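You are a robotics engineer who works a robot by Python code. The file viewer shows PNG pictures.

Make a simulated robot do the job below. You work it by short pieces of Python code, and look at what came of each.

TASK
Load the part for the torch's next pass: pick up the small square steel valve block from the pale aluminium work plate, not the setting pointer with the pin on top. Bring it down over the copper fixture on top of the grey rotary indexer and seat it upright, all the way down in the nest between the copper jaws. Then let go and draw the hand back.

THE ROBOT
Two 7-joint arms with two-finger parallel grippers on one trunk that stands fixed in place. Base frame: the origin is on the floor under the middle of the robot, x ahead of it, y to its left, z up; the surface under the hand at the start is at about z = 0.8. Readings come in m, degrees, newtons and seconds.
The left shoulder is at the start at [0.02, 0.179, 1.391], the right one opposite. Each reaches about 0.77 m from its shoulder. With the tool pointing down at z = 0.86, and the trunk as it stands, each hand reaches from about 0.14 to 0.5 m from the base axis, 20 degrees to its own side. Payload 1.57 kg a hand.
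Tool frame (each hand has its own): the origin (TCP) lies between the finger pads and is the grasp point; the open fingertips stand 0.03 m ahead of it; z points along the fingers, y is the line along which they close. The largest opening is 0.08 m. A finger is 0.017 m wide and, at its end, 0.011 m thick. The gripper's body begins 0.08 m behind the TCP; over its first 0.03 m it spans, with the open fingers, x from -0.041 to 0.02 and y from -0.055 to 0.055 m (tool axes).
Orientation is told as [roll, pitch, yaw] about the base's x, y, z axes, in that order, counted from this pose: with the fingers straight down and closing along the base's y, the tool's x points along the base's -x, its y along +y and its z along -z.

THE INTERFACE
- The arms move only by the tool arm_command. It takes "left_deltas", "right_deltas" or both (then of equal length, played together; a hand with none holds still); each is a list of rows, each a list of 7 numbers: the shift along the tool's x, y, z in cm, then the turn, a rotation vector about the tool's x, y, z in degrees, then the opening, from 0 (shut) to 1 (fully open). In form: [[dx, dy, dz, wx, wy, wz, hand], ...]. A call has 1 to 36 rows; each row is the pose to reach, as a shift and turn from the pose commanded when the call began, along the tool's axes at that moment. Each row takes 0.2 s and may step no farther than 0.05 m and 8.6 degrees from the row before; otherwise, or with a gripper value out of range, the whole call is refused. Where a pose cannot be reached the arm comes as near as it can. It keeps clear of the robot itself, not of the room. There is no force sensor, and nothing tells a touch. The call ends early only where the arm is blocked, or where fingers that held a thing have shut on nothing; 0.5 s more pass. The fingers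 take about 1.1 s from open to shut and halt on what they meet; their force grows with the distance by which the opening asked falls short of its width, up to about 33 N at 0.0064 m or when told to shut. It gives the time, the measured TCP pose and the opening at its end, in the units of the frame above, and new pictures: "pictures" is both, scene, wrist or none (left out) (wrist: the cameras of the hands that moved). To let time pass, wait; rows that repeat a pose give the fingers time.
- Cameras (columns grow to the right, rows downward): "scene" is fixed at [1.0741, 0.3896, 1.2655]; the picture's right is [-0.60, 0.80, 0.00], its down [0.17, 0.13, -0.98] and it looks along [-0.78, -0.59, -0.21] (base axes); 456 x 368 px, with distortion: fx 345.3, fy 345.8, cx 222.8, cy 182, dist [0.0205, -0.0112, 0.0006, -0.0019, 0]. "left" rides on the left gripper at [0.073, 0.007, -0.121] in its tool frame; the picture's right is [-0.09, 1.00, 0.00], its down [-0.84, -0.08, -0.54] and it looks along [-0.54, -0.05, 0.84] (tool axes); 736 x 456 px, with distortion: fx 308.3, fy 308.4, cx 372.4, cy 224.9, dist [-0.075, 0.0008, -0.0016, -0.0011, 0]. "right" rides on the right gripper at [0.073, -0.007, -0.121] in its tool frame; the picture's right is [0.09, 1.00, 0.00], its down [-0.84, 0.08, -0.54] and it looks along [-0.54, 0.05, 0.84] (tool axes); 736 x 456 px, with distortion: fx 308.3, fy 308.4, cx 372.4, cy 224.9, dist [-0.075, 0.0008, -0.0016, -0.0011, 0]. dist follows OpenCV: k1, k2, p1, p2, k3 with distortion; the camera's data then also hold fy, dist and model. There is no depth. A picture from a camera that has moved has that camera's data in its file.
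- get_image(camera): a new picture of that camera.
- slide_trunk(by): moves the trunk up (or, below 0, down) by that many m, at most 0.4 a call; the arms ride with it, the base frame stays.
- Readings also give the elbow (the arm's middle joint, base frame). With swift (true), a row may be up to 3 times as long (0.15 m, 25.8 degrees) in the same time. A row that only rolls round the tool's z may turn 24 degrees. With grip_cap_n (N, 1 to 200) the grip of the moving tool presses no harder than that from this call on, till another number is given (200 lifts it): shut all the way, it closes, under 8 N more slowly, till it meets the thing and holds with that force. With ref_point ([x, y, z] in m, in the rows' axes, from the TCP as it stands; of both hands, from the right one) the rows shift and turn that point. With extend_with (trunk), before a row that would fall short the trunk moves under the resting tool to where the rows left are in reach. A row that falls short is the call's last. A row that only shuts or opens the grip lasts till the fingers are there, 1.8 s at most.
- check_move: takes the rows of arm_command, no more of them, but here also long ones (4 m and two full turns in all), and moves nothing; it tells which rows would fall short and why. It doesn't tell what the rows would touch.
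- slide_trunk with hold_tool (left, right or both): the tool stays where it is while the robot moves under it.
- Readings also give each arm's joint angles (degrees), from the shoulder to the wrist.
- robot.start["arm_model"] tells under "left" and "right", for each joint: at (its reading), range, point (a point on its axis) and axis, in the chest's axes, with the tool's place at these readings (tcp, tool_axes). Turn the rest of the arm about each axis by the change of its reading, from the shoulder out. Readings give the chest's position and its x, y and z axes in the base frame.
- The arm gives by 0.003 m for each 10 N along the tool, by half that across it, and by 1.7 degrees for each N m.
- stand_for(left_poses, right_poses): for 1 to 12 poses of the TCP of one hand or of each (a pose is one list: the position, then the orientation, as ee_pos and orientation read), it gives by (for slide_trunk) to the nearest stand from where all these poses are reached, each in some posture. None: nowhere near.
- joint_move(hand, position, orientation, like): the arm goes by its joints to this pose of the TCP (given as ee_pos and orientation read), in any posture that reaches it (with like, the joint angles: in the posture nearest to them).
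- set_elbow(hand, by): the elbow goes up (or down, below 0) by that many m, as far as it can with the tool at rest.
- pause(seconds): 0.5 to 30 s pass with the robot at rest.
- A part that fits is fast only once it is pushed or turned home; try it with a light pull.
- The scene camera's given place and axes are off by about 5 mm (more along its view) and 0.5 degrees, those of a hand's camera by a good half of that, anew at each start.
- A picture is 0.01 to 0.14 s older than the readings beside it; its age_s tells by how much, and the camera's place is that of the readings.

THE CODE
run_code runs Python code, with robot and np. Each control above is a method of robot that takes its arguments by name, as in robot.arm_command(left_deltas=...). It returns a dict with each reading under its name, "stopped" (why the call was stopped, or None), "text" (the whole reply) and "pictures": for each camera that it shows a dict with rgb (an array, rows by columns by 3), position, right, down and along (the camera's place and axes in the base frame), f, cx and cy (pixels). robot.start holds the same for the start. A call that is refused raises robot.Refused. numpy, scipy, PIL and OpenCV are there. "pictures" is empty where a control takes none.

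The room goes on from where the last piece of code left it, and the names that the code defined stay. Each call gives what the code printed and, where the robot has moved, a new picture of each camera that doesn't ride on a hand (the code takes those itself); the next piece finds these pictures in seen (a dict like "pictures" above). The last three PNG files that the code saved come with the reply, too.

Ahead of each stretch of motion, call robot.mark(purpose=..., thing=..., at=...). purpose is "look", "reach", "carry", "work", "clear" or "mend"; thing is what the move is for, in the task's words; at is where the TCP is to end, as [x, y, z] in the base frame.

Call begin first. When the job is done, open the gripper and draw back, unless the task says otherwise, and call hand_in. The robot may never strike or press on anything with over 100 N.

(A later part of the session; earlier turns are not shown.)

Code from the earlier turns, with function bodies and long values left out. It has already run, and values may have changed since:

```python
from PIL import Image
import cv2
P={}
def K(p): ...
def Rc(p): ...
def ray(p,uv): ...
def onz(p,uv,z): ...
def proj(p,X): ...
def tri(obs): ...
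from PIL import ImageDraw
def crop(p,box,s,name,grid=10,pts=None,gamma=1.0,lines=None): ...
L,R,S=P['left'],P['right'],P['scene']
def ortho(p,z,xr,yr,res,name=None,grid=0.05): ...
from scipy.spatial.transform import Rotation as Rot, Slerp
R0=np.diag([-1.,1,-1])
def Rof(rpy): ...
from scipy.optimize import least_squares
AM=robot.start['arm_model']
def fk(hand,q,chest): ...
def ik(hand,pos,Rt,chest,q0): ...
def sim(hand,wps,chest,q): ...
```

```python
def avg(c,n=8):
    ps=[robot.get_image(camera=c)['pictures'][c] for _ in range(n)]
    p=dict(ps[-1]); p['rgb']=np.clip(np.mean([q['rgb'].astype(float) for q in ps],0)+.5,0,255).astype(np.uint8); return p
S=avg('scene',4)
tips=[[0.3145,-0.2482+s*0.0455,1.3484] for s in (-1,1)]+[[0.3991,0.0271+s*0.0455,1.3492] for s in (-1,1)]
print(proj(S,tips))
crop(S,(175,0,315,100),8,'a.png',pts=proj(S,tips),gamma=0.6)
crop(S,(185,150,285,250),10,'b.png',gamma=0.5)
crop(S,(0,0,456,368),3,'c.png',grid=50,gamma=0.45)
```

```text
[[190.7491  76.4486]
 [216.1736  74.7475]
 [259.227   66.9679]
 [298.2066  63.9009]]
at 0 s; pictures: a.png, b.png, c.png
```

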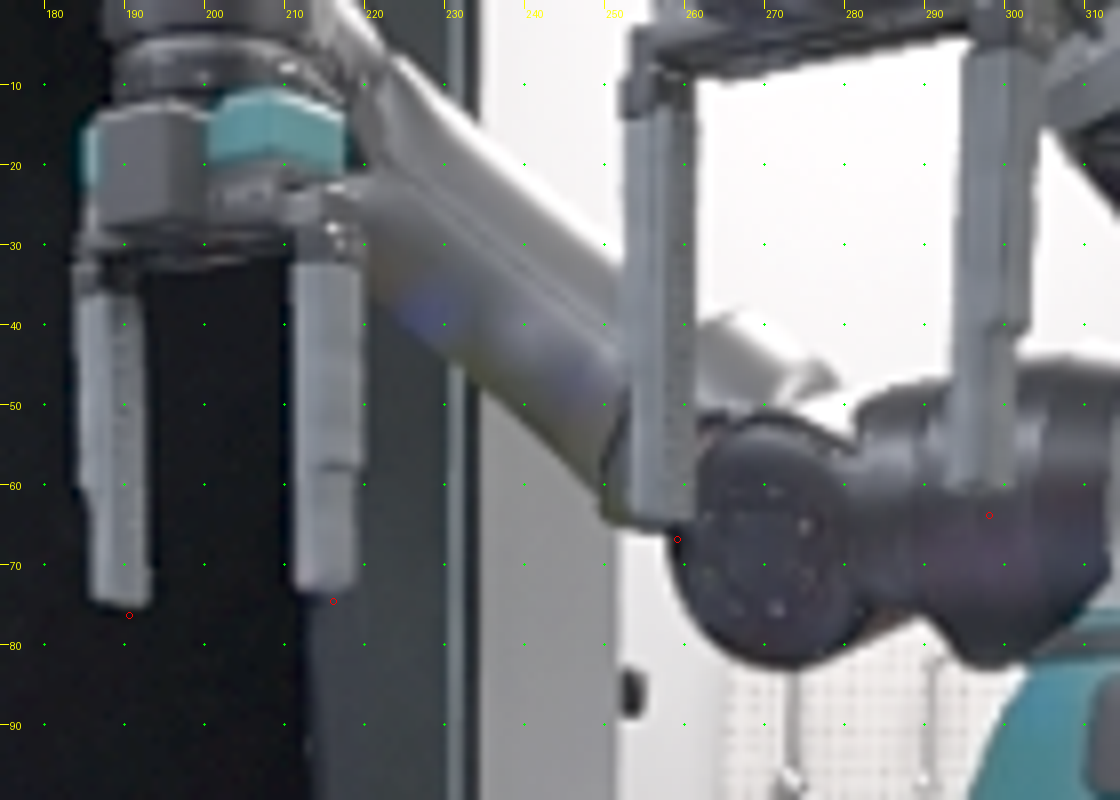

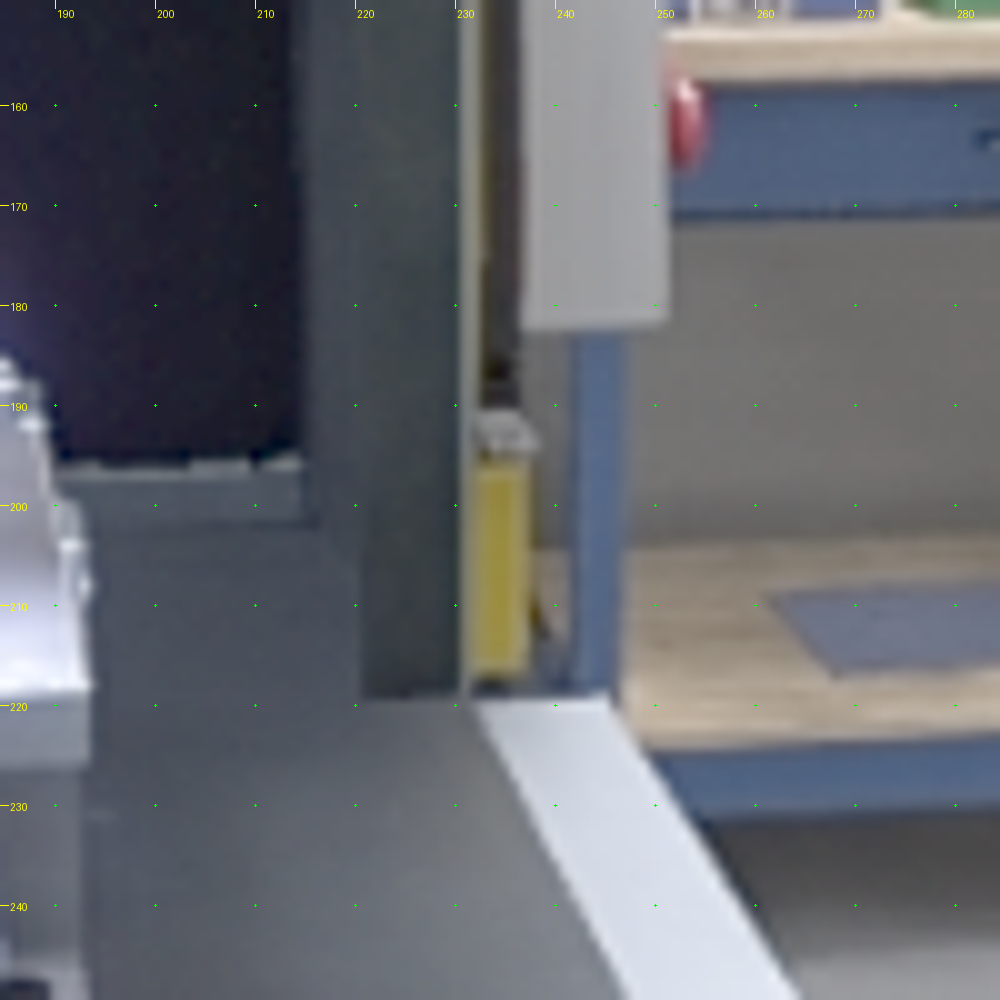

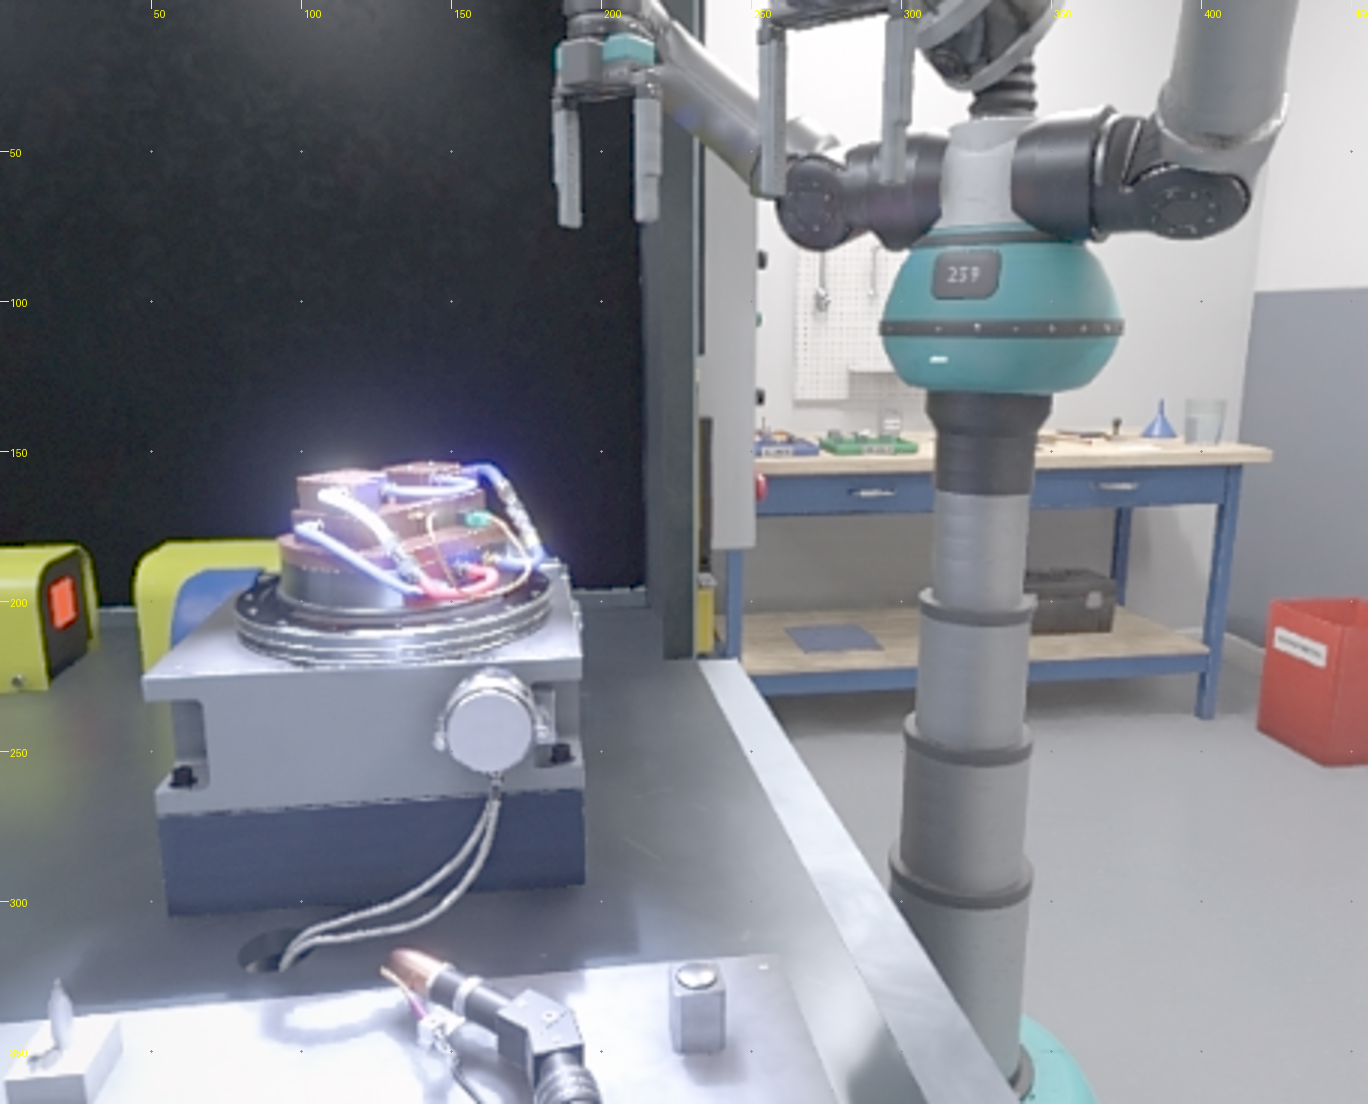

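```python
uvw=lambda X:np.array([(X[0]+X[1])/2**.5,(X[0]-X[1])/2**.5,X[2]])
for z in (0.77,0.78,0.79,0.80):
    print(z,'inner edge v: L',uvw(onz(L,(305,0),z))[1].round(4),uvw(onz(L,(537,232),z))[1].round(4),'R',uvw(onz(R,(414,0),z))[1].round(4),uvw(onz(R,(580,280),z))[1].round(4),'S',uvw(onz(S,(232.7,220.7),z))[1].round(4),uvw(onz(S,(248,251),z))[1].round(4),uvw(onz(S,(310.5,369),z))[1].round(4),'post',onz(S,(221.7,220.5),z),onz(S,(233,220.5),z))
rng=np.random.default_rng(0)
rg=np.array(AM['right']['range'])
for th,dz in ((25,-0.25),(25,-0.3),(30,-0.25),(30,-0.3)):
    ch=np.array([-0.0008,0.0014,1.3899+dz]); sols=[]
    for k in range(40):
        q,e=ik('right',np.array([0.576,0.036,0.85]),Rof([0,-th,45]),ch,rng.uniform(rg[:,0],rg[:,1]))
        if e<0.5: sols.append(q)
    print(th,dz,len(sols))
    for q in sorted(sols,key=lambda q:q[2])[::2]: print('   ',np.round(q),fk('right',q,ch)[2][3])
```

```text
0.77 inner edge v: L 0.2498 0.2813 R 0.2525 0.259 S 0.2339 0.2362 0.2342 post [-0.0974 -0.4962  0.77  ] [-0.1277 -0.4559  0.77  ]
0.78 inner edge v: L 0.2492 0.2803 R 0.2539 0.2602 S 0.2389 0.2412 0.2392 post [-0.0738 -0.4784  0.78  ] [-0.1034 -0.4388  0.78  ]
0.79 inner edge v: L 0.2487 0.2793 R 0.2552 0.2615 S 0.244 0.2462 0.2442 post [-0.0502 -0.4605  0.79  ] [-0.0792 -0.4218  0.79  ]
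0.8 inner edge v: L 0.2481 0.2783 R 0.2566 0.2628 S 0.249 0.2512 0.2493 post [-0.0265 -0.4426  0.8   ] [-0.0549 -0.4047  0.8   ]
25 -0.25 13
    [ 101.   -3. -147.   53.  -31.   32.  163.] [ 0.3083 -0.1453  1.1706]
    [ 83.   9. -99.  53.  90. -52.   0.] [ 0.3084 -0.1932  1.0984]
    [ 64.   4. -56.  53.  54. -72.  -7.] [ 0.289  -0.177   1.0267]
    [  63.    3.  -53.   53. -130.   73.  172.] [ 0.2867 -0.173   1.0216]
    [ 56.  -4. -31.  53.  31. -81. -17.] [ 0.2725 -0.1421  0.998 ]
    [  53.  -11.  -15.   53. -164.   84.  156.] [ 0.2621 -0.1132  0.9903]
    [ 52. -13. -12.  53.  13. -84. -26.] [ 0.2601 -0.1069  0.9898]
25 -0.3 14
    [ 108.   -3. -147.   57.  -28.   35.  163.] [ 0.3024 -0.149   1.1572]
    [ 104.    2. -135.   57.  -46.   39.  172.] [ 0.3068 -0.1683  1.1424]
    [  95.    8. -113.   57.  106.  -50.    1.] [ 0.3109 -0.1942  1.1043]
    [  64.    2.  -45.   57. -134.   82.  172.] [ 0.2908 -0.1686  0.9816]
    [  61.   -2.  -34.   57. -144.   86.  167.] [ 0.2839 -0.1503  0.9684]
    [ 59.  -6. -26.  57.  28. -89. -16.] [ 0.2788 -0.1359  0.9618]
    [ 56. -18.  -2.  57.   4. -92. -29.] [ 0.2634 -0.0872  0.9568]
30 -0.25 13
    [  99.    3. -139.   60.  -47.   26.  172.] [ 0.3105 -0.1735  1.1666]
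    [  87.   11. -110.   60.   96.  -41.    4.] [ 0.3092 -0.2083  1.1158]
    [ 67.  11. -68.  60.  63. -62.  -1.] [ 0.2907 -0.207   1.0349]
    [ 55.   2. -40.  60.  40. -74. -12.] [ 0.2706 -0.1721  0.9904]
    [ 52.  -1. -32.  60.  33. -77. -16.] [ 0.2641 -0.1566  0.9813]
    [ 50.  -6. -21.  60.  24. -80. -21.] [ 0.2561 -0.1348  0.9737]
    [ 48. -23.   9.  60.  -4. -83. -39.] [ 0.2382 -0.0682  0.9799]
30 -0.3 11
    [ 109.    0. -147.   64.  -28.   26.  163.] [ 0.3017 -0.1626  1.1644]
    [ 107.    4. -139.   64.  -44.   29.  172.] [ 0.3049 -0.1783  1.153 ]
    [  99.   10. -122.   64.  111.  -38.    2.] [ 0.3088 -0.2048  1.1217]
    [ 83.  14. -91.  64.  83. -55.   5.] [ 0.3063 -0.2232  1.0566]
    [ 59.   3. -40.  64.  42. -81.  -9.] [ 0.281  -0.1763  0.9594]
    [ 52. -23.   7.  64.  -3. -91. -37.] [ 0.2477 -0.0674  0.9444]
at 0 s; pictures: none, as the robot has not moved
```

```python
from scipy.interpolate import CubicSpline
st=robot.start
def pose(hand,s=None):
    s=s or st
    return np.array(s[hand+'_ee_pos']),Rof(s[hand+'_orientation'])
def rows_for(hand,wps,n,g0,g1=None,base=None,wt=0.002):
    p0,Ra=base or pose(hand); g1=g0 if g1 is None else g1
    ps=np.array([p0]+[w[0] for w in wps],float); Rs=Rot.from_matrix([Ra]+[Rof(w[1]) for w in wps])
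    rv=(Rs[0].inv()*Rs).as_rotvec(degrees=True)
    d=np.hypot(np.linalg.norm(np.diff(ps,axis=0),axis=1),wt*np.linalg.norm(np.diff(rv,axis=0),axis=1)); t=np.r_[0,np.cumsum(d)]/d.sum()
    cp=CubicSpline(t,ps,bc_type='natural'); cr=CubicSpline(t,rv,bc_type='natural')
    out=[]
    for k in range(1,n+1):
        s=k/n; s=3*s*s-2*s**3
        out.append([float(x) for x in np.r_[Ra.T@(cp(s)-p0)*100,cr(s),g0+(g1-g0)*s]])
    return out
rows=rows_for('left',[([0.34,0.24,1.35],[0,0,-45])],10,1)
ck=robot.check_move(left_deltas=rows); print(ck['text'])
```

```text
every row is in reach
at 0 s; pictures: scene
```

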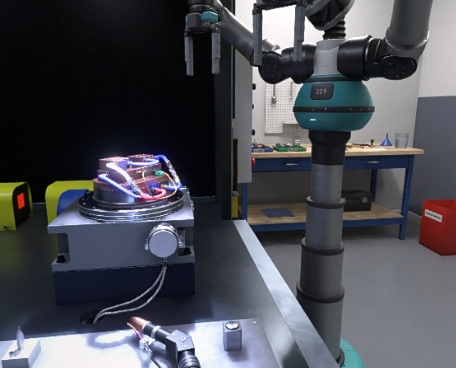

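```python
L0=avg('left',4); R0p=avg('right',4); S0=S
robot.mark(purpose='clear',thing='left hand out of the way to the valve block',at=[0.34,0.24,1.35])
st=robot.arm_command(left_deltas=rows); print(st['text'])
L1=avg('left',4); S1=avg('scene',4)
crop(L1,(0,0,736,456),2,'a.png',grid=50,gamma=0.6,pts=proj(L1,[[-0.0502,-0.4605,0.79],[-0.0265,-0.4426,0.8]]))
```

```text
time_s: 2.5
left_ee_pos: [0.3409, 0.2385, 1.3474]
left_orientation: [0.0, 0.2, -44.8]
left_width: 0.0801
left_joint angles: [125.2, 61.1, -99.6, 110.1, 113.4, -104.2, 5.7]
left_elbow: [0.1578, 0.4197, 1.4776]
right_ee_pos: [0.3147, -0.2483, 1.3783]
right_orientation: [0.0, 0.0, 0.0]
right_width: 0.0798
right_joint angles: [-14.9, 128.1, 35.5, 111.7, -50.1, 89.8, -141.4]
right_elbow: [0.092, -0.3988, 1.5695]
left joints allow a turn about the tool's z of: [180.0, -170.0]
trunk travel left (down, up): [-0.444, 0.126]
chest position: [-0.0002, -0.0004, 1.3911]
chest axes: [[1.0, 0.0, -0.0001], [0.0, 1.0, 0.0002], [0.0001, -0.0002, 1.0]]
at 2 s; pictures: scene, a.png
```

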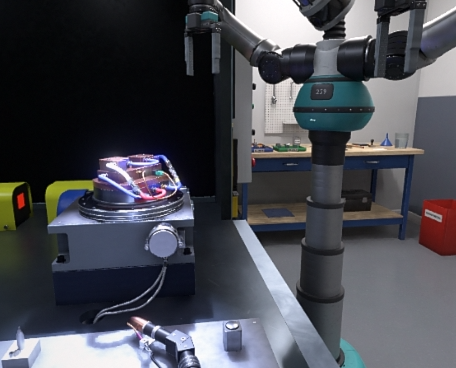

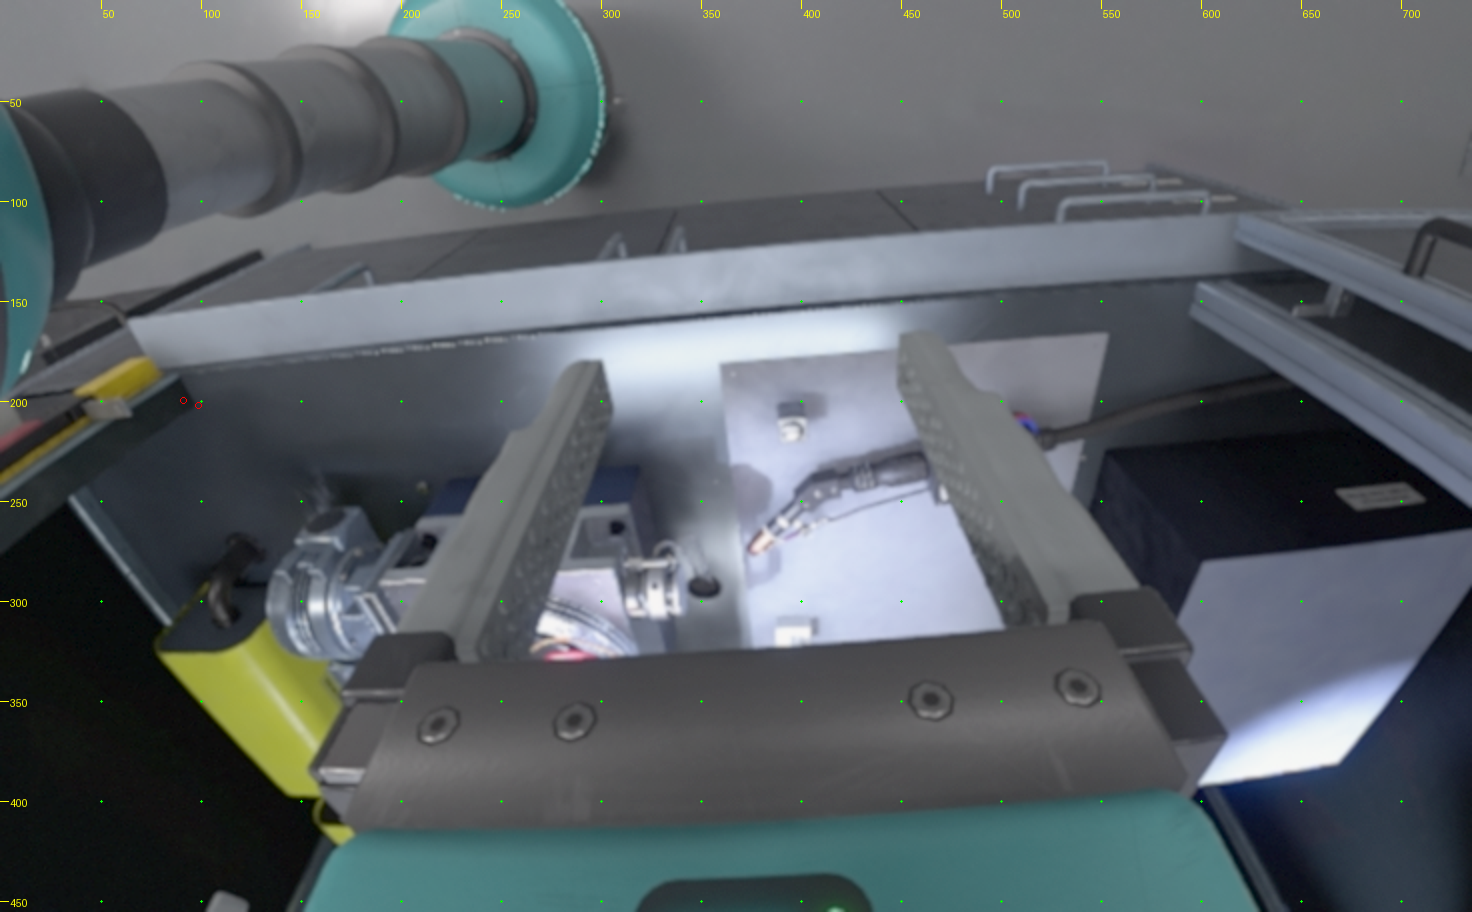

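```python
crop(L1,(0,140,140,290),7,'a.png',gamma=0.5,lines=[proj(L1,[[-0.0265,-0.4426,z] for z in np.linspace(.8,1.1,10)])])
ch=np.array(st['chest position'])
_,_,pts=fk('right',st['right_joint angles'],ch)
crop(S1,(175,0,315,100),8,'b.png',gamma=0.7,pts=proj(S1,pts),lines=[proj(S1,[pts[1],pts[1]+0.291*np.array(AM['right']['axis'][2])])])
_,_,pl=fk('left',st['left_joint angles'],ch)
crop(S1,(330,0,456,100),8,'c.png',gamma=0.7,pts=proj(S1,pl))
print(tri([(L0,(381,114.5)),(L1,(365.8,186.3))]), tri([(L0,(381,104.5)),(L1,(359.5,181.5))]))
```

```text
(array([0.4902, 0.0382, 0.7965]), [array([-0.3, -1.2]), array([0.9, 0.6])]) (array([0.4687, 0.0399, 0.8009]), [array([-0.2, -0.8]), array([0.6, 0.4])])
at 2 s; pictures: a.png, b.png, c.png
```

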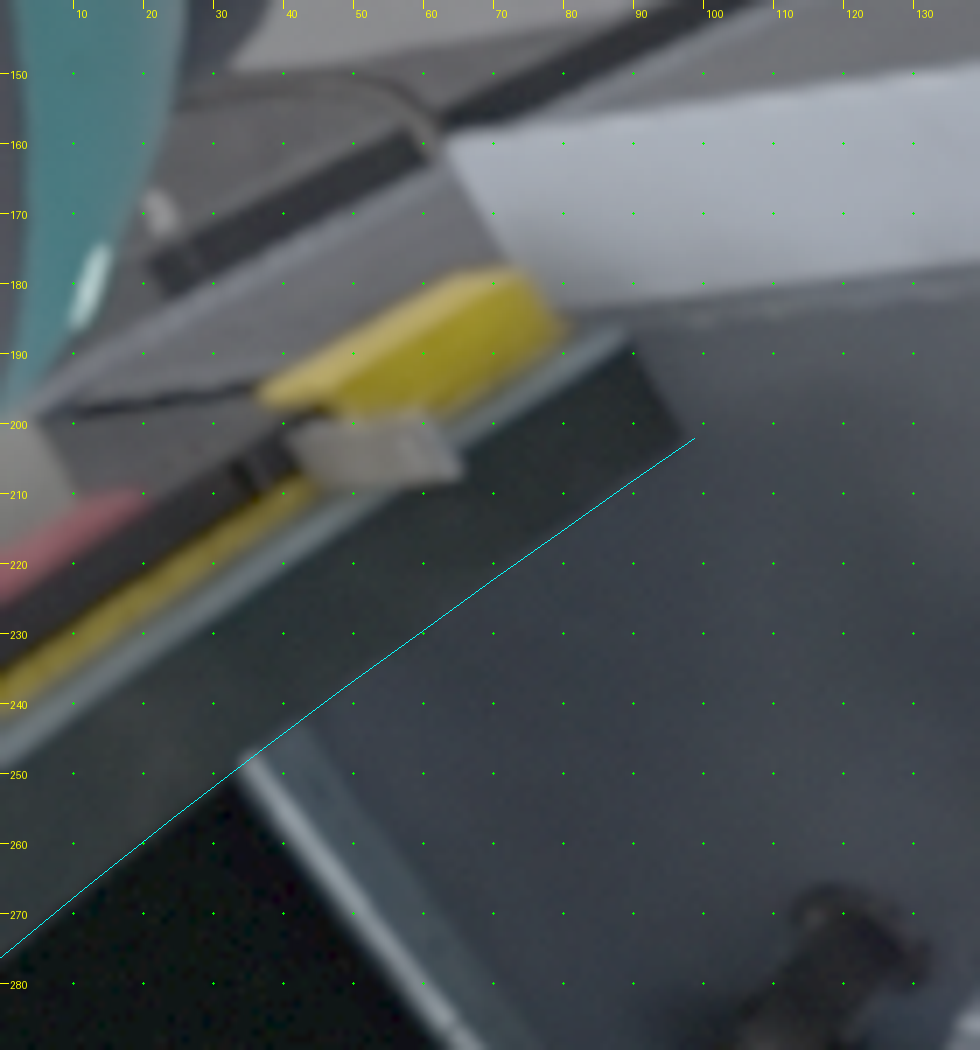

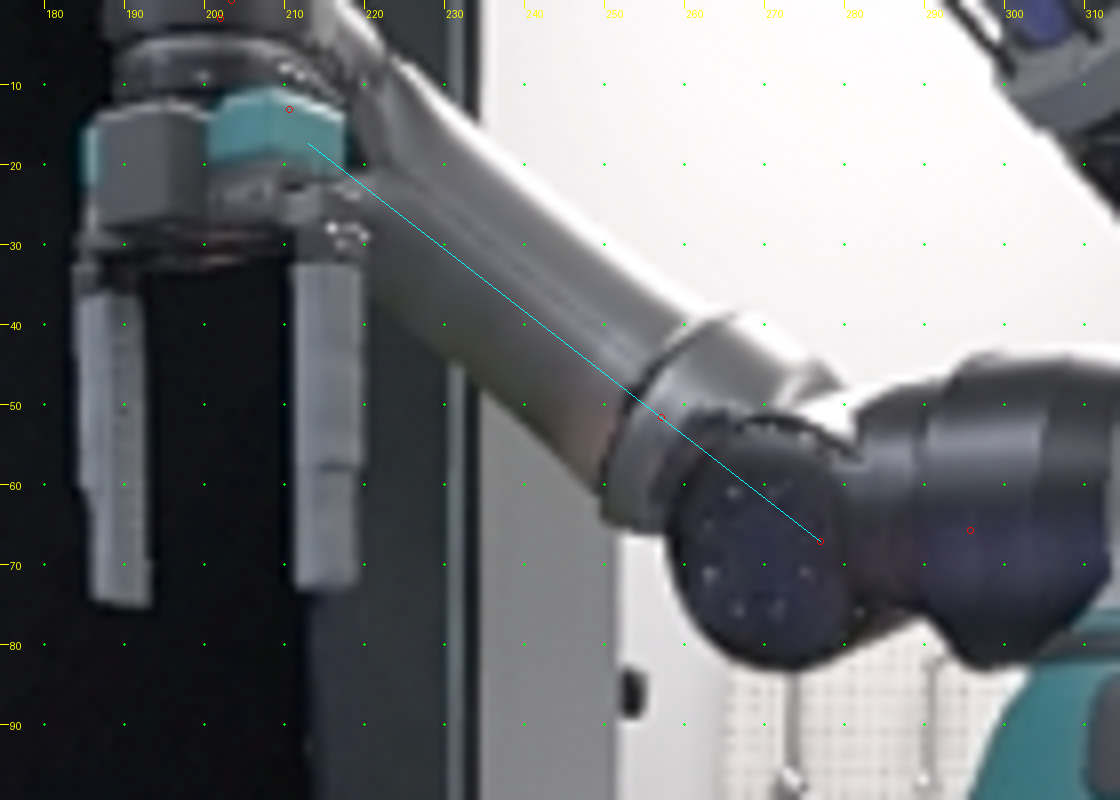

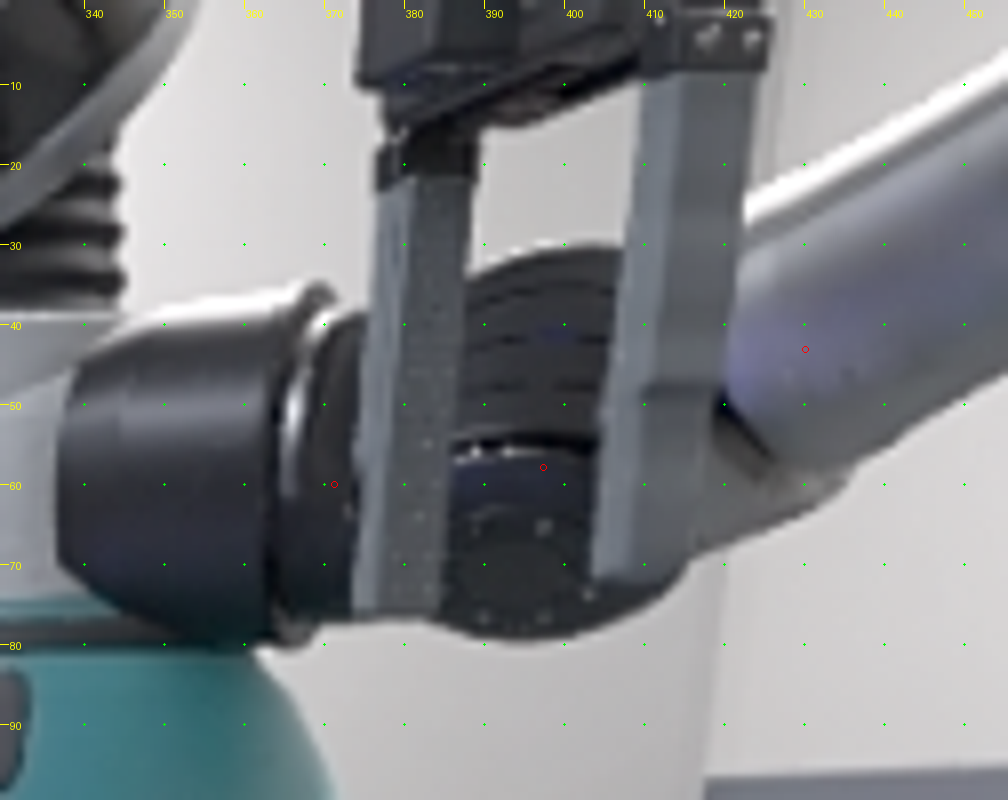

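```python
rgL=np.array(AM['left']['range'])
for th in (60,65,70,75,80,85):
    zn=Rof([0,th,99])[:,2]; zb=Rof([0,th,135])[:,2]
    pn=np.array([0.5,-0.355,1.137])-0.02*zn; pb=np.array([0.58,0.04,0.84])-0.02*zb
    r=robot.stand_for(left_poses=[list(map(float,pn))+[0,th,99],list(map(float,pn+[0,0,0.05]))+[0,th,99],list(map(float,pb))+[0,th,135]])
    r2=robot.stand_for(left_poses=[list(map(float,pn+[0.005,-0.008,0]))+[0,th,99]])
    print(th,r['text'],r2['text'])
    for dz in (-0.15,-0.2):
        ch=np.array([0,0,1.39+dz])
        q,e=ik('left',pn,Rof([0,th,99]),ch,[90,-15,-90,30,0,45,90]); print('   nest',dz,np.round(q),round(e,1))
        q,e=ik('left',pn,Rof([0,th,99]),ch,[90,-15,-90,30,150,-45,-90]); print('   nest',dz,np.round(q),round(e,1))
        q,e=ik('left',pb,Rof([0,th,135]),ch,[60,20,-90,60,0,45,90]); print('   blk ',dz,np.round(q),round(e,1))
        q,e=ik('left',pb,Rof([0,th,135]),ch,[60,20,-90,60,150,-45,-90]); print('   blk ',dz,np.round(q),round(e,1))
```

```text
60 by: None by: None
   nest -0.15 [ 91. -23. -90.  29. -50.  41. -47.] 4.7
   nest -0.15 [  96.  -10.  -99.   65.   90.  -21. -172.] 63.9
   blk  -0.15 [ 41.  27. -59.  63.  91. -20. 133.] 0.0
   blk  -0.15 [  70.   27. -119.   63.   73.   12. -165.] 0.0
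   nest -0.2 [ 98. -23. -90.  28. -47.  44. -44.] 7.1
   nest -0.2 [  99.  -10.  -92.   65.   90.  -28. -172.] 67.4
   blk  -0.2 [ 52.  35. -74.  74.  81. -16. 159.] 0.0
   blk  -0.2 [  70.   35. -107.   74.   70.    1. -170.] 0.0
65 by: None by: None
   nest -0.15 [ 90. -21. -92.  31. -42.  37. -53.] 0.0
   nest -0.15 [  97.  -23. -115.   31.   -6.   33.  -65.] 0.1
   blk  -0.15 [ 34.  22. -45.  61.  96. -24. 116.] 0.0
   blk  -0.15 [  67.   27. -118.   61.   73.   19. -167.] 0.0
   nest -0.2 [ 96. -22. -92.  29. -39.  40. -50.] 0.0
   nest -0.2 [  98.   -9.  -94.   67.   90.  -21. -172.] 62.0
   blk  -0.2 [ 44.  33. -64.  73.  91. -15. 141.] 0.0
   blk  -0.2 [  67.   35. -105.   73.   69.    7. -172.] 0.0
70 by: None by: None
   nest -0.15 [ 85. -18. -86.  36. -46.  33. -56.] 0.0
   nest -0.15 [ 101.  -23. -130.   36.   30.   30.  -87.] 0.0
   blk  -0.15 [ 29.  17. -31.  57. 100. -29. 100.] 0.0
   blk  -0.15 [  64.   26. -118.   57.   73.   26. -168.] 0.0
   nest -0.2 [ 92. -18. -86.  36. -44.  35. -51.] 0.0
   nest -0.2 [ 107.  -23. -130.   36.   28.   33.  -80.] 0.0
   blk  -0.2 [ 34.  28. -48.  71.  98. -20. 121.] 0.0
   blk  -0.2 [  64.   35. -104.   71.   68.   14. -172.] 0.0
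75 by: None by: None
   nest -0.15 [ 81. -17. -81.  39. -47.  30. -61.] 0.0
   nest -0.15 [ 101.  -23. -136.   39.   52.   31. -104.] 0.0
   blk  -0.15 [  63.   28. -117.   64.   90.   30.  172.] 25.1
   blk  -0.15 [  62.   24. -119.   52.   73.   34. -167.] 0.0
   nest -0.2 [ 87. -16. -81.  40. -47.  31. -54.] 0.0
   nest -0.2 [ 108.  -23. -137.   40.   52.   32.  -97.] 0.0
   blk  -0.2 [  68.   33. -116.   72.   90.   26.  172.] 12.8
   blk  -0.2 [  62.   34. -105.   68.   68.   21. -172.] 0.0
80 by: None by: None
   nest -0.15 [ 76. -16. -75.  40. -47.  29. -68.] 0.0
   nest -0.15 [  99.  -23. -139.   40.   66.   34. -116.] 0.0
   blk  -0.15 [  61.   27. -118.   62.   90.   37.  172.] 31.6
   blk  -0.15 [  59.   21. -122.   45.   74.   42. -165.] 0.0
   nest -0.2 [ 82. -15. -76.  43. -49.  29. -59.] 0.0
   nest -0.2 [ 107.  -23. -140.   43.   68.   34. -111.] 0.0
   blk  -0.2 [  67.   32. -117.   70.   90.   33.  172.] 18.1
   blk  -0.2 [  61.   31. -108.   63.   70.   30. -172.] 0.0
85 by: None by: None
   nest -0.15 [ 71. -17. -69.  39. -45.  30. -77.] 0.0
   nest -0.15 [  97.  -23. -139.   39.   74.   37. -125.] 0.0
   blk  -0.15 [  59.   26. -119.   60.   90.   43.  172.] 38.9
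   blk  -0.15 [  56.   16. -126.   36.   77.   51. -162.] 0.0
   nest -0.2 [ 77. -15. -70.  43. -48.  28. -67.] 0.0
   nest -0.2 [ 104.  -22. -138.   43.   74.   35. -121.] 0.0
   blk  -0.2 [  65.   30. -119.   68.   90.   40.  172.] 24.0
   blk  -0.2 [  60.   29. -112.   58.   71.   39. -171.] 0.0
at 2 s; pictures: scene
```

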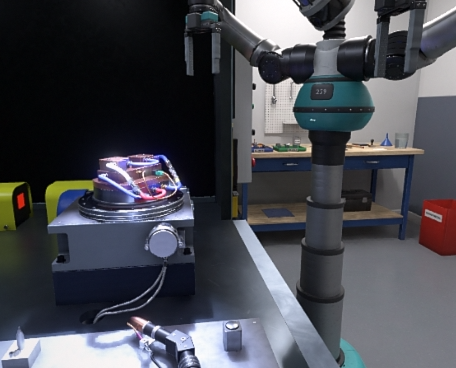

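```python
import time
F=lambda v:[float(x) for x in v]
for th in (75,85):
    zn=Rof([0,th,99])[:,2]
    pn=np.array([0.5,-0.355,1.137])-0.02*zn
    for d in (0.01,0.02,0.04,0.06,0.09,0.12):
        p=pn+d*np.array([-0.6,0.8,0])
        r=robot.stand_for(left_poses=[F(p)+[0,th,99]])
        q,e=ik('left',p,Rof([0,th,99]),np.array([0,0,1.19]),[90,-15,-90,30,-45,30,-60])
        print(th,d,p,r['text'],np.round(q))
```

```text
75 0.01 [ 0.491  -0.3279  1.1422] by: None [ 90. -12. -87.  47. -41.  27. -54.]
75 0.02 [ 0.485  -0.3199  1.1422] by: -0.2 [ 90.  -9. -89.  53. -41.  24. -51.]
75 0.04 [ 0.473  -0.3039  1.1422] by: -0.2 [ 93.  -4. -93.  63. -41.  20. -48.]
75 0.06 [ 0.461  -0.2879  1.1422] by: -0.2 [ 95.   1. -96.  71. -40.  16. -46.]
75 0.09 [ 0.443  -0.2639  1.1422] by: -0.2 [  98.    7. -100.   82.  -37.   10.  -44.]
75 0.12 [ 0.425  -0.2399  1.1422] by: -0.1 [ 102.   12. -103.   91.  -35.    6.  -45.]
85 0.01 [ 0.4909 -0.3273  1.1387] by: -0.2 [ 79. -11. -77.  50. -41.  24. -67.]
85 0.02 [ 0.4849 -0.3193  1.1387] by: -0.2 [ 80.  -8. -79.  55. -41.  21. -64.]
85 0.04 [ 0.4729 -0.3033  1.1387] by: -0.2 [ 81.  -3. -82.  65. -42.  17. -60.]
85 0.06 [ 0.4609 -0.2873  1.1387] by: -0.2 [ 82.   2. -85.  73. -42.  13. -57.]
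85 0.09 [ 0.4429 -0.2633  1.1387] by: -0.2 [ 84.   9. -89.  83. -42.   8. -54.]
85 0.12 [ 0.4249 -0.2393  1.1387] by: -0.1 [ 87.  14. -92.  92. -40.   4. -53.]
at 2 s; pictures: scene
```

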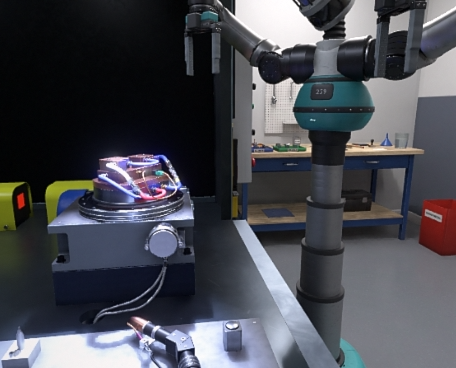

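```python
def rel(hand,poses,g=1.0,base=None):
    p0,Ra=base or pose(hand)
    return [F(np.r_[Ra.T@(np.array(p)-p0)*100,Rot.from_matrix(Ra.T@(Rof(o) if np.ndim(o)==1 else o)).as_rotvec(degrees=True),g]) for p,o in poses]
for th in (75,85):
  for dz in (0.18,0.25):
    zn=Rof([0,th,99])[:,2]; zb=Rof([0,th,135])[:,2]
    pn=np.array([0.5,-0.355,1.137+dz])-0.02*zn; pb=np.array([0.58,0.04,0.84+dz])-0.02*zb
    pre=pb-0.06*zb+[0,0,0.04]
    p0=pose('left')[0]
    ws=[]
    for s in (.25,.5,.75,1):
        Rm=Rof([0,-th*s,-45])@Rot.from_euler('z',-180*s,degrees=True).as_matrix()
        ws.append((p0*(1-s)+pre*s,Rm))
    ws+=[(pb,[0,th,135]),(pb+[0,0,.1],[0,th,135]),([0.55,-0.1,pn[2]+.05],[0,th,120])]+[(pn+[0,0,.04]-zn*k,[0,th,99]) for k in (.06,.03,.015,0)]+[(pn,[0,th,99])]
    r=robot.check_move(left_deltas=rel('left',ws,0.5)); print(th,dz,len(ws),r['text'])
```

```text
75 0.18 12 every row is in reach
75 0.25 12 every row is in reach
85 0.18 12 every row is in reach
85 0.25 12 every row is in reach
at 2 s; pictures: scene
```

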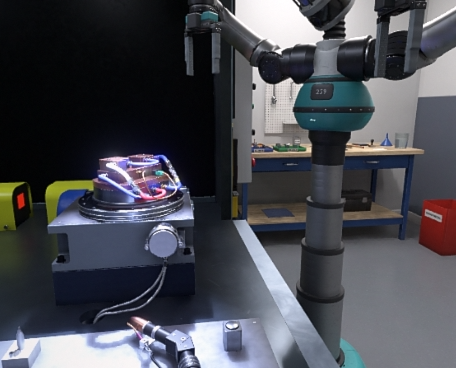

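```python
for sg in (-1,1):
 for th in (70,75,80):
  for dz in (0.2,):
    zn=Rof([0,th,99])[:,2]; zb=Rof([0,th,135])[:,2]
    pn=np.array([0.5,-0.355,1.137+dz])-0.02*zn; pb=np.array([0.58,0.04,0.84+dz])-0.02*zb
    pre=pb-0.06*zb+[0,0,0.04]
    p0=pose('left')[0]
    ws=[]
    for s in (.25,.5,.75,1):
        Rm=Rof([0,-th*s,-45])@Rot.from_euler('z',sg*180*s,degrees=True).as_matrix()
        ws.append((p0*(1-s)+pre*s,Rm))
    ws+=[(pb,[0,th,135]),(pb+[0,0,.1],[0,th,135]),([0.55,-0.1,pn[2]+.05],[0,th,120]),(pn+[0,0,.04],[0,th,99]),(pn,[0,th,99])]+[(pn+k*np.array([.6,-.8,0]),[0,th,99]) for k in (.003,.006,.009,.012,.015,.018,.021,.024,.03)]
    r=robot.check_move(left_deltas=rel('left',ws,0.5)); print(sg,th,dz,len(ws),r['text'])
```

```text
-1 70 0.2 18 left hand would fall short: row 13, 14, 15, 16, 17, 18 (row 13: joint 2 at its end (1 is at the shoulder); short by 0.003 m and 0.0 degrees; no clear posture reaches the last pose from here; with extend_with the robot looks for a place from which the rows are in reach)
-1 75 0.2 18 left hand would fall short: row 15, 16, 17, 18 (row 15: joint 2 at its end (1 is at the shoulder); short by 0.004 m and 0.0 degrees; no clear posture reaches the last pose from here; with extend_with the robot looks for a place from which the rows are in reach)
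-1 80 0.2 18 left hand would fall short: row 16, 17, 18 (row 16: joint 2, 5 at its end (1 is at the shoulder); short by 0.003 m and 0.0 degrees; no clear posture reaches the last pose from here; with extend_with the robot looks for a place from which the rows are in reach)
1 70 0.2 18 left hand would fall short: row 14, 15, 16, 17, 18 (row 14: joint 2 at its end (1 is at the shoulder); short by 0.005 m and 0.0 degrees; no clear posture reaches the last pose from here; with extend_with the robot looks for a place from which the rows are in reach)
1 75 0.2 18 left hand would fall short: row 15, 16, 17, 18 (row 15: joint 2 at its end (1 is at the shoulder); short by 0.003 m and 0.0 degrees; no clear posture reaches the last pose from here; with extend_with the robot looks for a place from which the rows are in reach)
1 80 0.2 18 left hand would fall short: row 17, 18 (row 17: joint 2, 5 at its end (1 is at the shoulder); short by 0.005 m and 0.0 degrees; no clear posture reaches the last pose from here; with extend_with the robot looks for a place from which the rows are in reach)
at 2 s; pictures: scene
```

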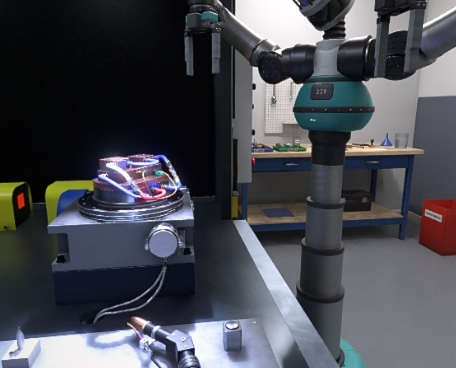

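```python
crop(R0p,(262,195,332,280),13,'a.png',grid=5)
crop(L0,(90,160,175,250),12,'b.png',grid=5,gamma=0.8)
crop(S1,(92,145,167,190),16,'c.png',grid=5)
def onplane(p,uv,X0,n):
    o,d=ray(p,uv); n=np.array(n,float); return o+d*((np.array(X0)-o)@n)/(d@n)
a=np.radians(9); e1=np.array([np.cos(a),np.sin(a),0]); e2=np.array([-np.sin(a),np.cos(a),0])
top=onz(R0p,(290,241.7),1.125); print(top,onplane(R0p,(290,232),top,e1))
b=onz(S1,(233,351),0.80); print(b,onplane(S1,(233,330.6),b,[1,1,0]))
```

```text
[ 0.5254 -0.3515  1.125 ] [ 0.5263 -0.3574  1.0985]
[0.5894 0.0509 0.8   ] [0.5896 0.0506 0.8446]
at 2 s; pictures: a.png, b.png, c.png
```

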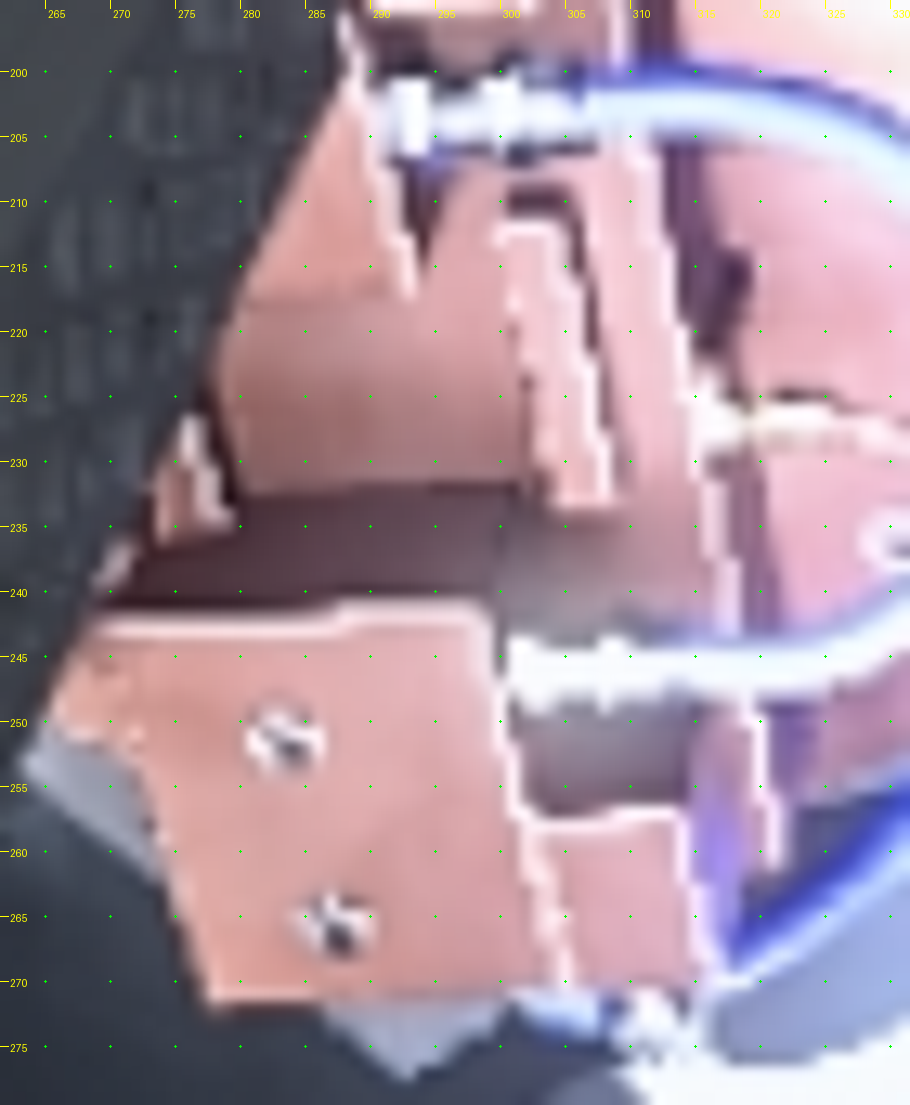

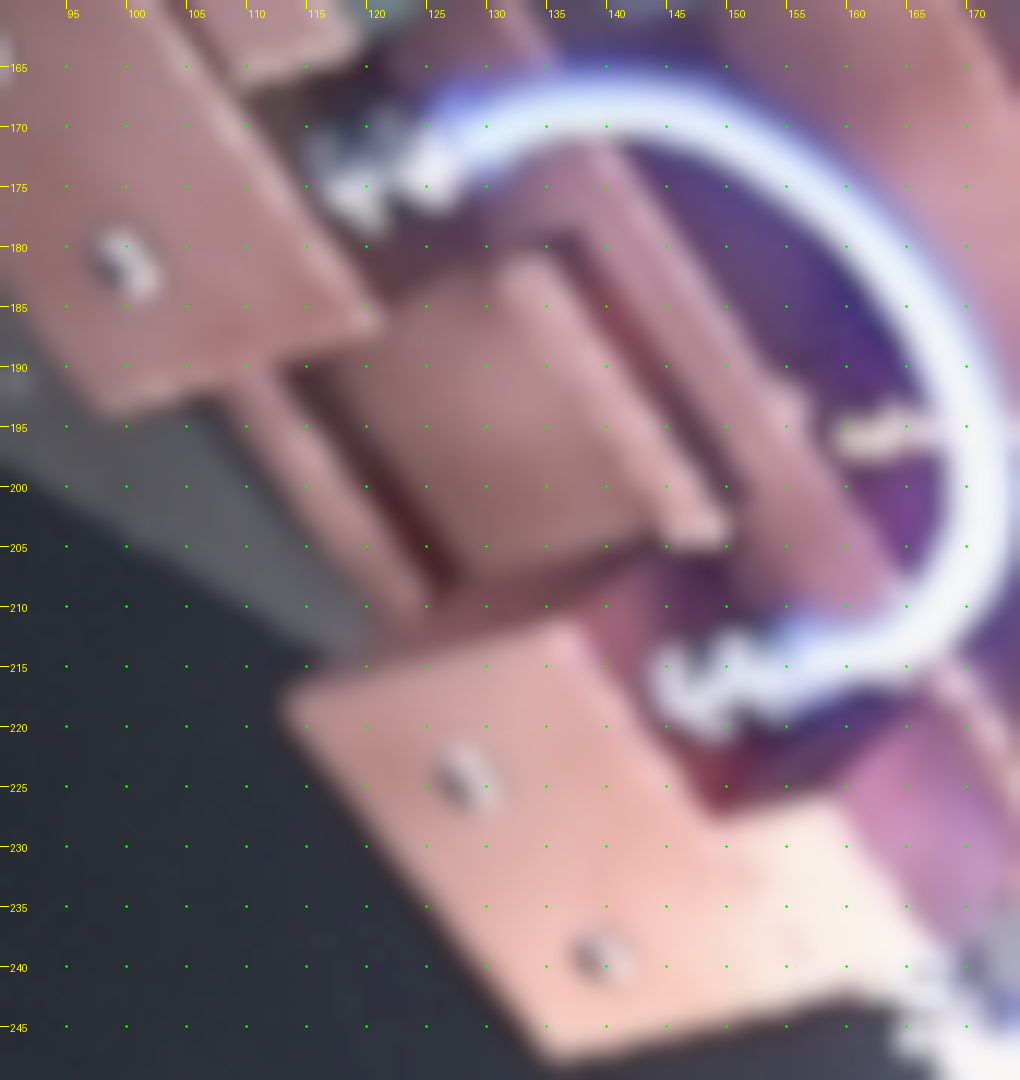

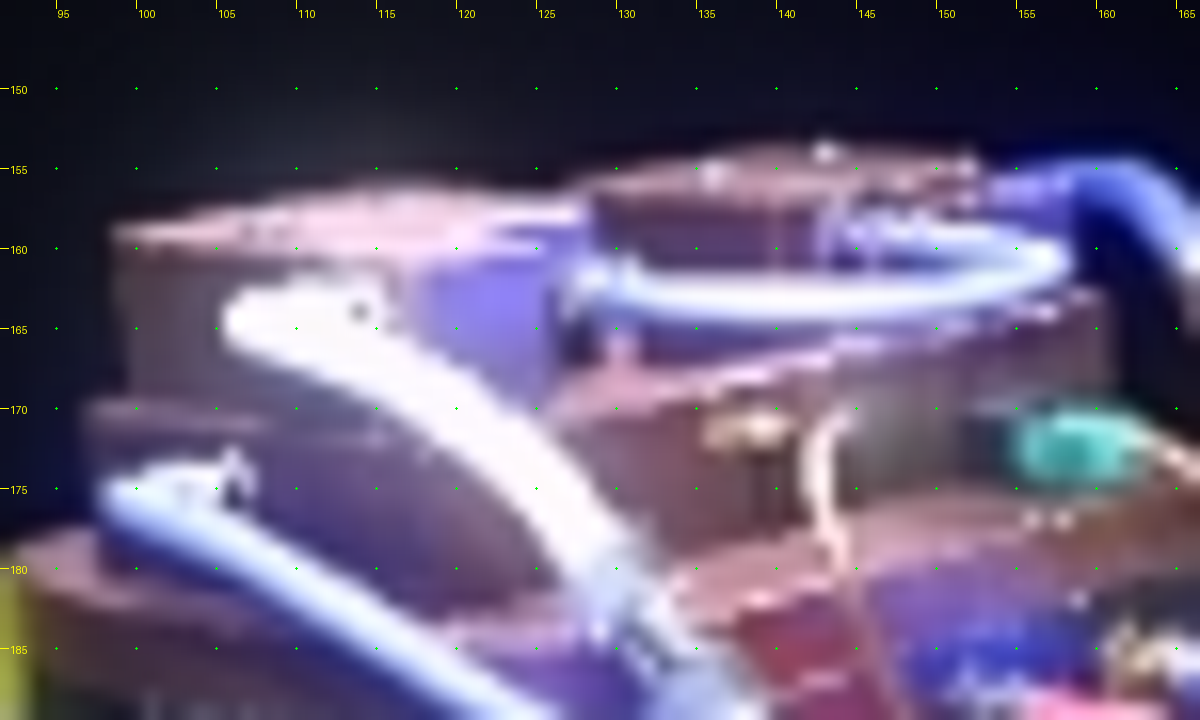

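```python
TH=75; DZ=-0.18
zb=Rof([0,TH,135])[:,2]; zn=Rof([0,TH,99])[:,2]
G=np.array([0.579,0.042,0.841]); ab=np.array([1,-1,0])/2**.5
pb=G-0.02*zb; pre=pb-0.07*ab+[0,0,0.05]
def ease(n,a=0.25):
    t=(np.arange(n)+.5)/n; v=np.minimum(1,np.minimum(t,1-t)/a); return np.cumsum(v)/v.sum()
def approach(off):
    p0=pose('left')[0]; o0=np.array(st['left_orientation'])
    return [(p0*(1-s)+(pre+off)*s,Rof(o0*(1-s)+np.array([0,-TH,-45])*s)@Rot.from_euler('z',180*s,degrees=True).as_matrix()) for s in ease(28,0.14)]
off=np.array([0,0,-DZ])
ws=approach(off)
pn=np.array([0.5,-0.355,1.139])-0.02*zn
ws2=ws+[(pb+off,[0,TH,135]),(pb+off+[0,0,.1],[0,TH,135]),(off+[0.56,-0.05,1.17],[0,TH,125]),(pn+off+[0,0,.05],[0,TH,99]),(pn+off,[0,TH,99]),(pn+off+[.006,-.008,0],[0,TH,99])]
print(robot.check_move(left_deltas=rel('left',ws2,0.8))['text'])
print(max(Rot.from_matrix(a[1].T@b[1]).magnitude() for a,b in zip(ws[:-1],ws[1:]))*57.3)
q=st['left_joint angles']
for i,(p,o) in enumerate(ws2):
    q,e=ik('left',p,Rof(o) if np.ndim(o)==1 else o,np.array([0,0,1.391]),q)
    if i%3==0 or i>26: print(i,p-off,np.round(q),round(e,1),fk('left',q,np.array([0,0,1.391+DZ]))[2][3])
```

```text
left hand would fall short: row 28, 31, 32, 33, 34 (row 28: the arm would meet the robot's body; short by 0.0 m and 31.0 degrees; another posture of the arm reaches the last pose; with extend_with the robot looks for a place from which the rows are in reach)
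8.107994706773413
0 [0.3418 0.2378 1.166 ] [ 125.   61. -100.  111.  113. -104.    5.] 0.0 [0.1572 0.4215 1.3008]
3 [0.3557 0.2272 1.1444] [121.  64. -99. 113. 110. -96.  -9.] 0.0 [0.154  0.428  1.2867]
6 [0.3775 0.2106 1.1106] [115.  67. -98. 117. 104. -83. -32.] 0.0 [0.1476 0.4367 1.2655]
9 [0.3993 0.194  1.0768] [108.  70. -99. 120.  97. -69. -55.] 0.0 [0.1419 0.4428 1.2462]
12 [0.4211 0.1774 1.0431] [ 101.   71. -102.  120.   90.  -53.  -77.] 0.0 [0.1401 0.4454 1.2287]
15 [0.4429 0.1608 1.0093] [  94.   70. -105.  119.   81.  -36.  -98.] 0.0 [0.1454 0.4435 1.212 ]
18 [0.4647 0.1441 0.9755] [  86.   67. -108.  114.   69.  -19. -115.] 0.0 [0.1595 0.4357 1.1933]
21 [0.4865 0.1275 0.9417] [  69.   62.  -98.  105.   46.   -6. -123.] 0.0 [0.1702 0.4226 1.1497]
24 [0.5075 0.1115 0.9091] [  49.   54.  -81.   94.   31.    4. -139.] 0.0 [0.1694 0.3989 1.0886]
27 [0.5158 0.1052 0.8962] [  44.   50.  -76.   88.   26.    9. -147.] 0.0 [0.1693 0.3847 1.0659]
28 [0.5653 0.0557 0.8462] [  48.   32.  -81.   63.   24.   16. -145.] 0.0 [0.2168 0.3093 1.038 ]
29 [0.5653 0.0557 0.9462] [  58.   42.  -83.   84.   27.    2. -140.] 0.0 [0.2193 0.355  1.0887]
30 [ 0.56 -0.05  1.17] [  97.   35.  -97.   92.   87.  -12. -172.] 0.1 [0.2723 0.325  1.2366]
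31 [ 0.497  -0.3359  1.1942] [  97.   -7.  -95.   68.   90.  -11. -172.] 55.2 [0.3037 0.1169 1.2456]
32 [ 0.497  -0.3359  1.1442] [  95.   -8. -102.   67.   90.   -4. -172.] 52.4 [0.3044 0.1133 1.2306]
33 [ 0.503  -0.3439  1.1442] [  95.   -9. -102.   65.   90.   -4. -172.] 57.0 [0.3025 0.1055 1.2291]
at 2 s; pictures: scene
```

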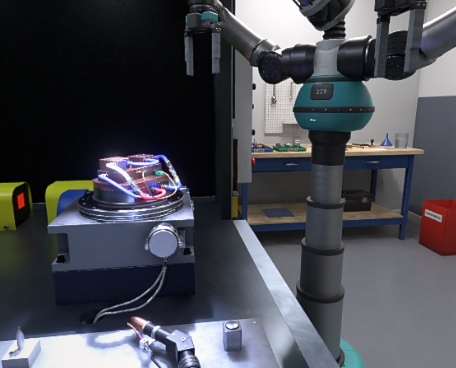

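```python
ch=np.array([0,0,1.391])
qs=np.array(st['left_joint angles'])
qt,e=ik('left',pre+off,Rof([0,TH,135]),ch,[40,48,-72,88,10,8,-135]); print(np.round(qt,1),e)
for s in np.linspace(0,1,9):
    p,Rr,pts=fk('left',qs*(1-s)+qt*s,ch); print(p,Rr[:,2],pts[3])
q=qt
for p,o in [(pb,135),(pb+[0,0,.06],133),(np.array([0.55,0.02,1.05]),120),(np.array([0.525,-0.06,1.18]),105),(np.array([0.49,-0.22,1.21]),99),(pn+[0,0,.05],99),(pn,99)]:
    q,e=ik('left',p+off,Rof([0,TH,o]),ch,q); print(p,np.round(q),round(e,1))
```

```text
[  41.1   49.5  -71.3   87.6   11.1    8.3 -133.6] 8.318416704914231e-05
[0.3417 0.2385 1.3488] [-0.0006  0.0018 -1.    ] [0.1577 0.4206 1.4823]
[0.413  0.2227 1.313 ] [ 0.1994 -0.0701 -0.9774] [0.177  0.4163 1.4598]
[0.4773 0.2107 1.2808] [ 0.3914 -0.126  -0.9116] [0.1924 0.4118 1.4332]
[0.5298 0.1999 1.2511] [ 0.5584 -0.1785 -0.8101] [0.2029 0.4072 1.4031]
[0.5669 0.1878 1.2223] [ 0.6875 -0.2398 -0.6855] [0.2079 0.4025 1.3706]
[0.5858 0.1725 1.1922] [ 0.7693 -0.3198 -0.5531] [0.2067 0.3978 1.3367]
[0.5843 0.153  1.1586] [ 0.7979 -0.4229 -0.4294] [0.1991 0.393  1.3026]
[0.5613 0.1299 1.12  ] [ 0.7698 -0.5472 -0.3285] [0.1849 0.3881 1.2696]
[0.5158 0.1052 1.0762] [ 0.683  -0.683  -0.2588] [0.1644 0.3832 1.2389]
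[0.5653 0.0557 0.8462] [  45.   31.  -74.   63.    9.   15. -134.] 0.0
[0.5653 0.0557 0.9062] [  53.   39.  -81.   75.   11.   10. -128.] 0.0
[0.55 0.02 1.05] [  87.   43. -106.   88.   11.   14. -107.] 0.0
[ 0.525 -0.06   1.18 ] [ 109.   32. -115.   84.    9.   28.  -88.] 0.0
[ 0.49 -0.22  1.21] [ 111.    8. -112.   73.   13.   22.  -82.] 0.0
[ 0.497  -0.3359  1.1942] [ 104.  -18. -115.   39.   12.   29.  -77.] 0.0
[ 0.497  -0.3359  1.1442] [  98.  -18. -113.   40.   12.   26.  -83.] 0.0
at 2 s; pictures: none, as the robot has not moved
```

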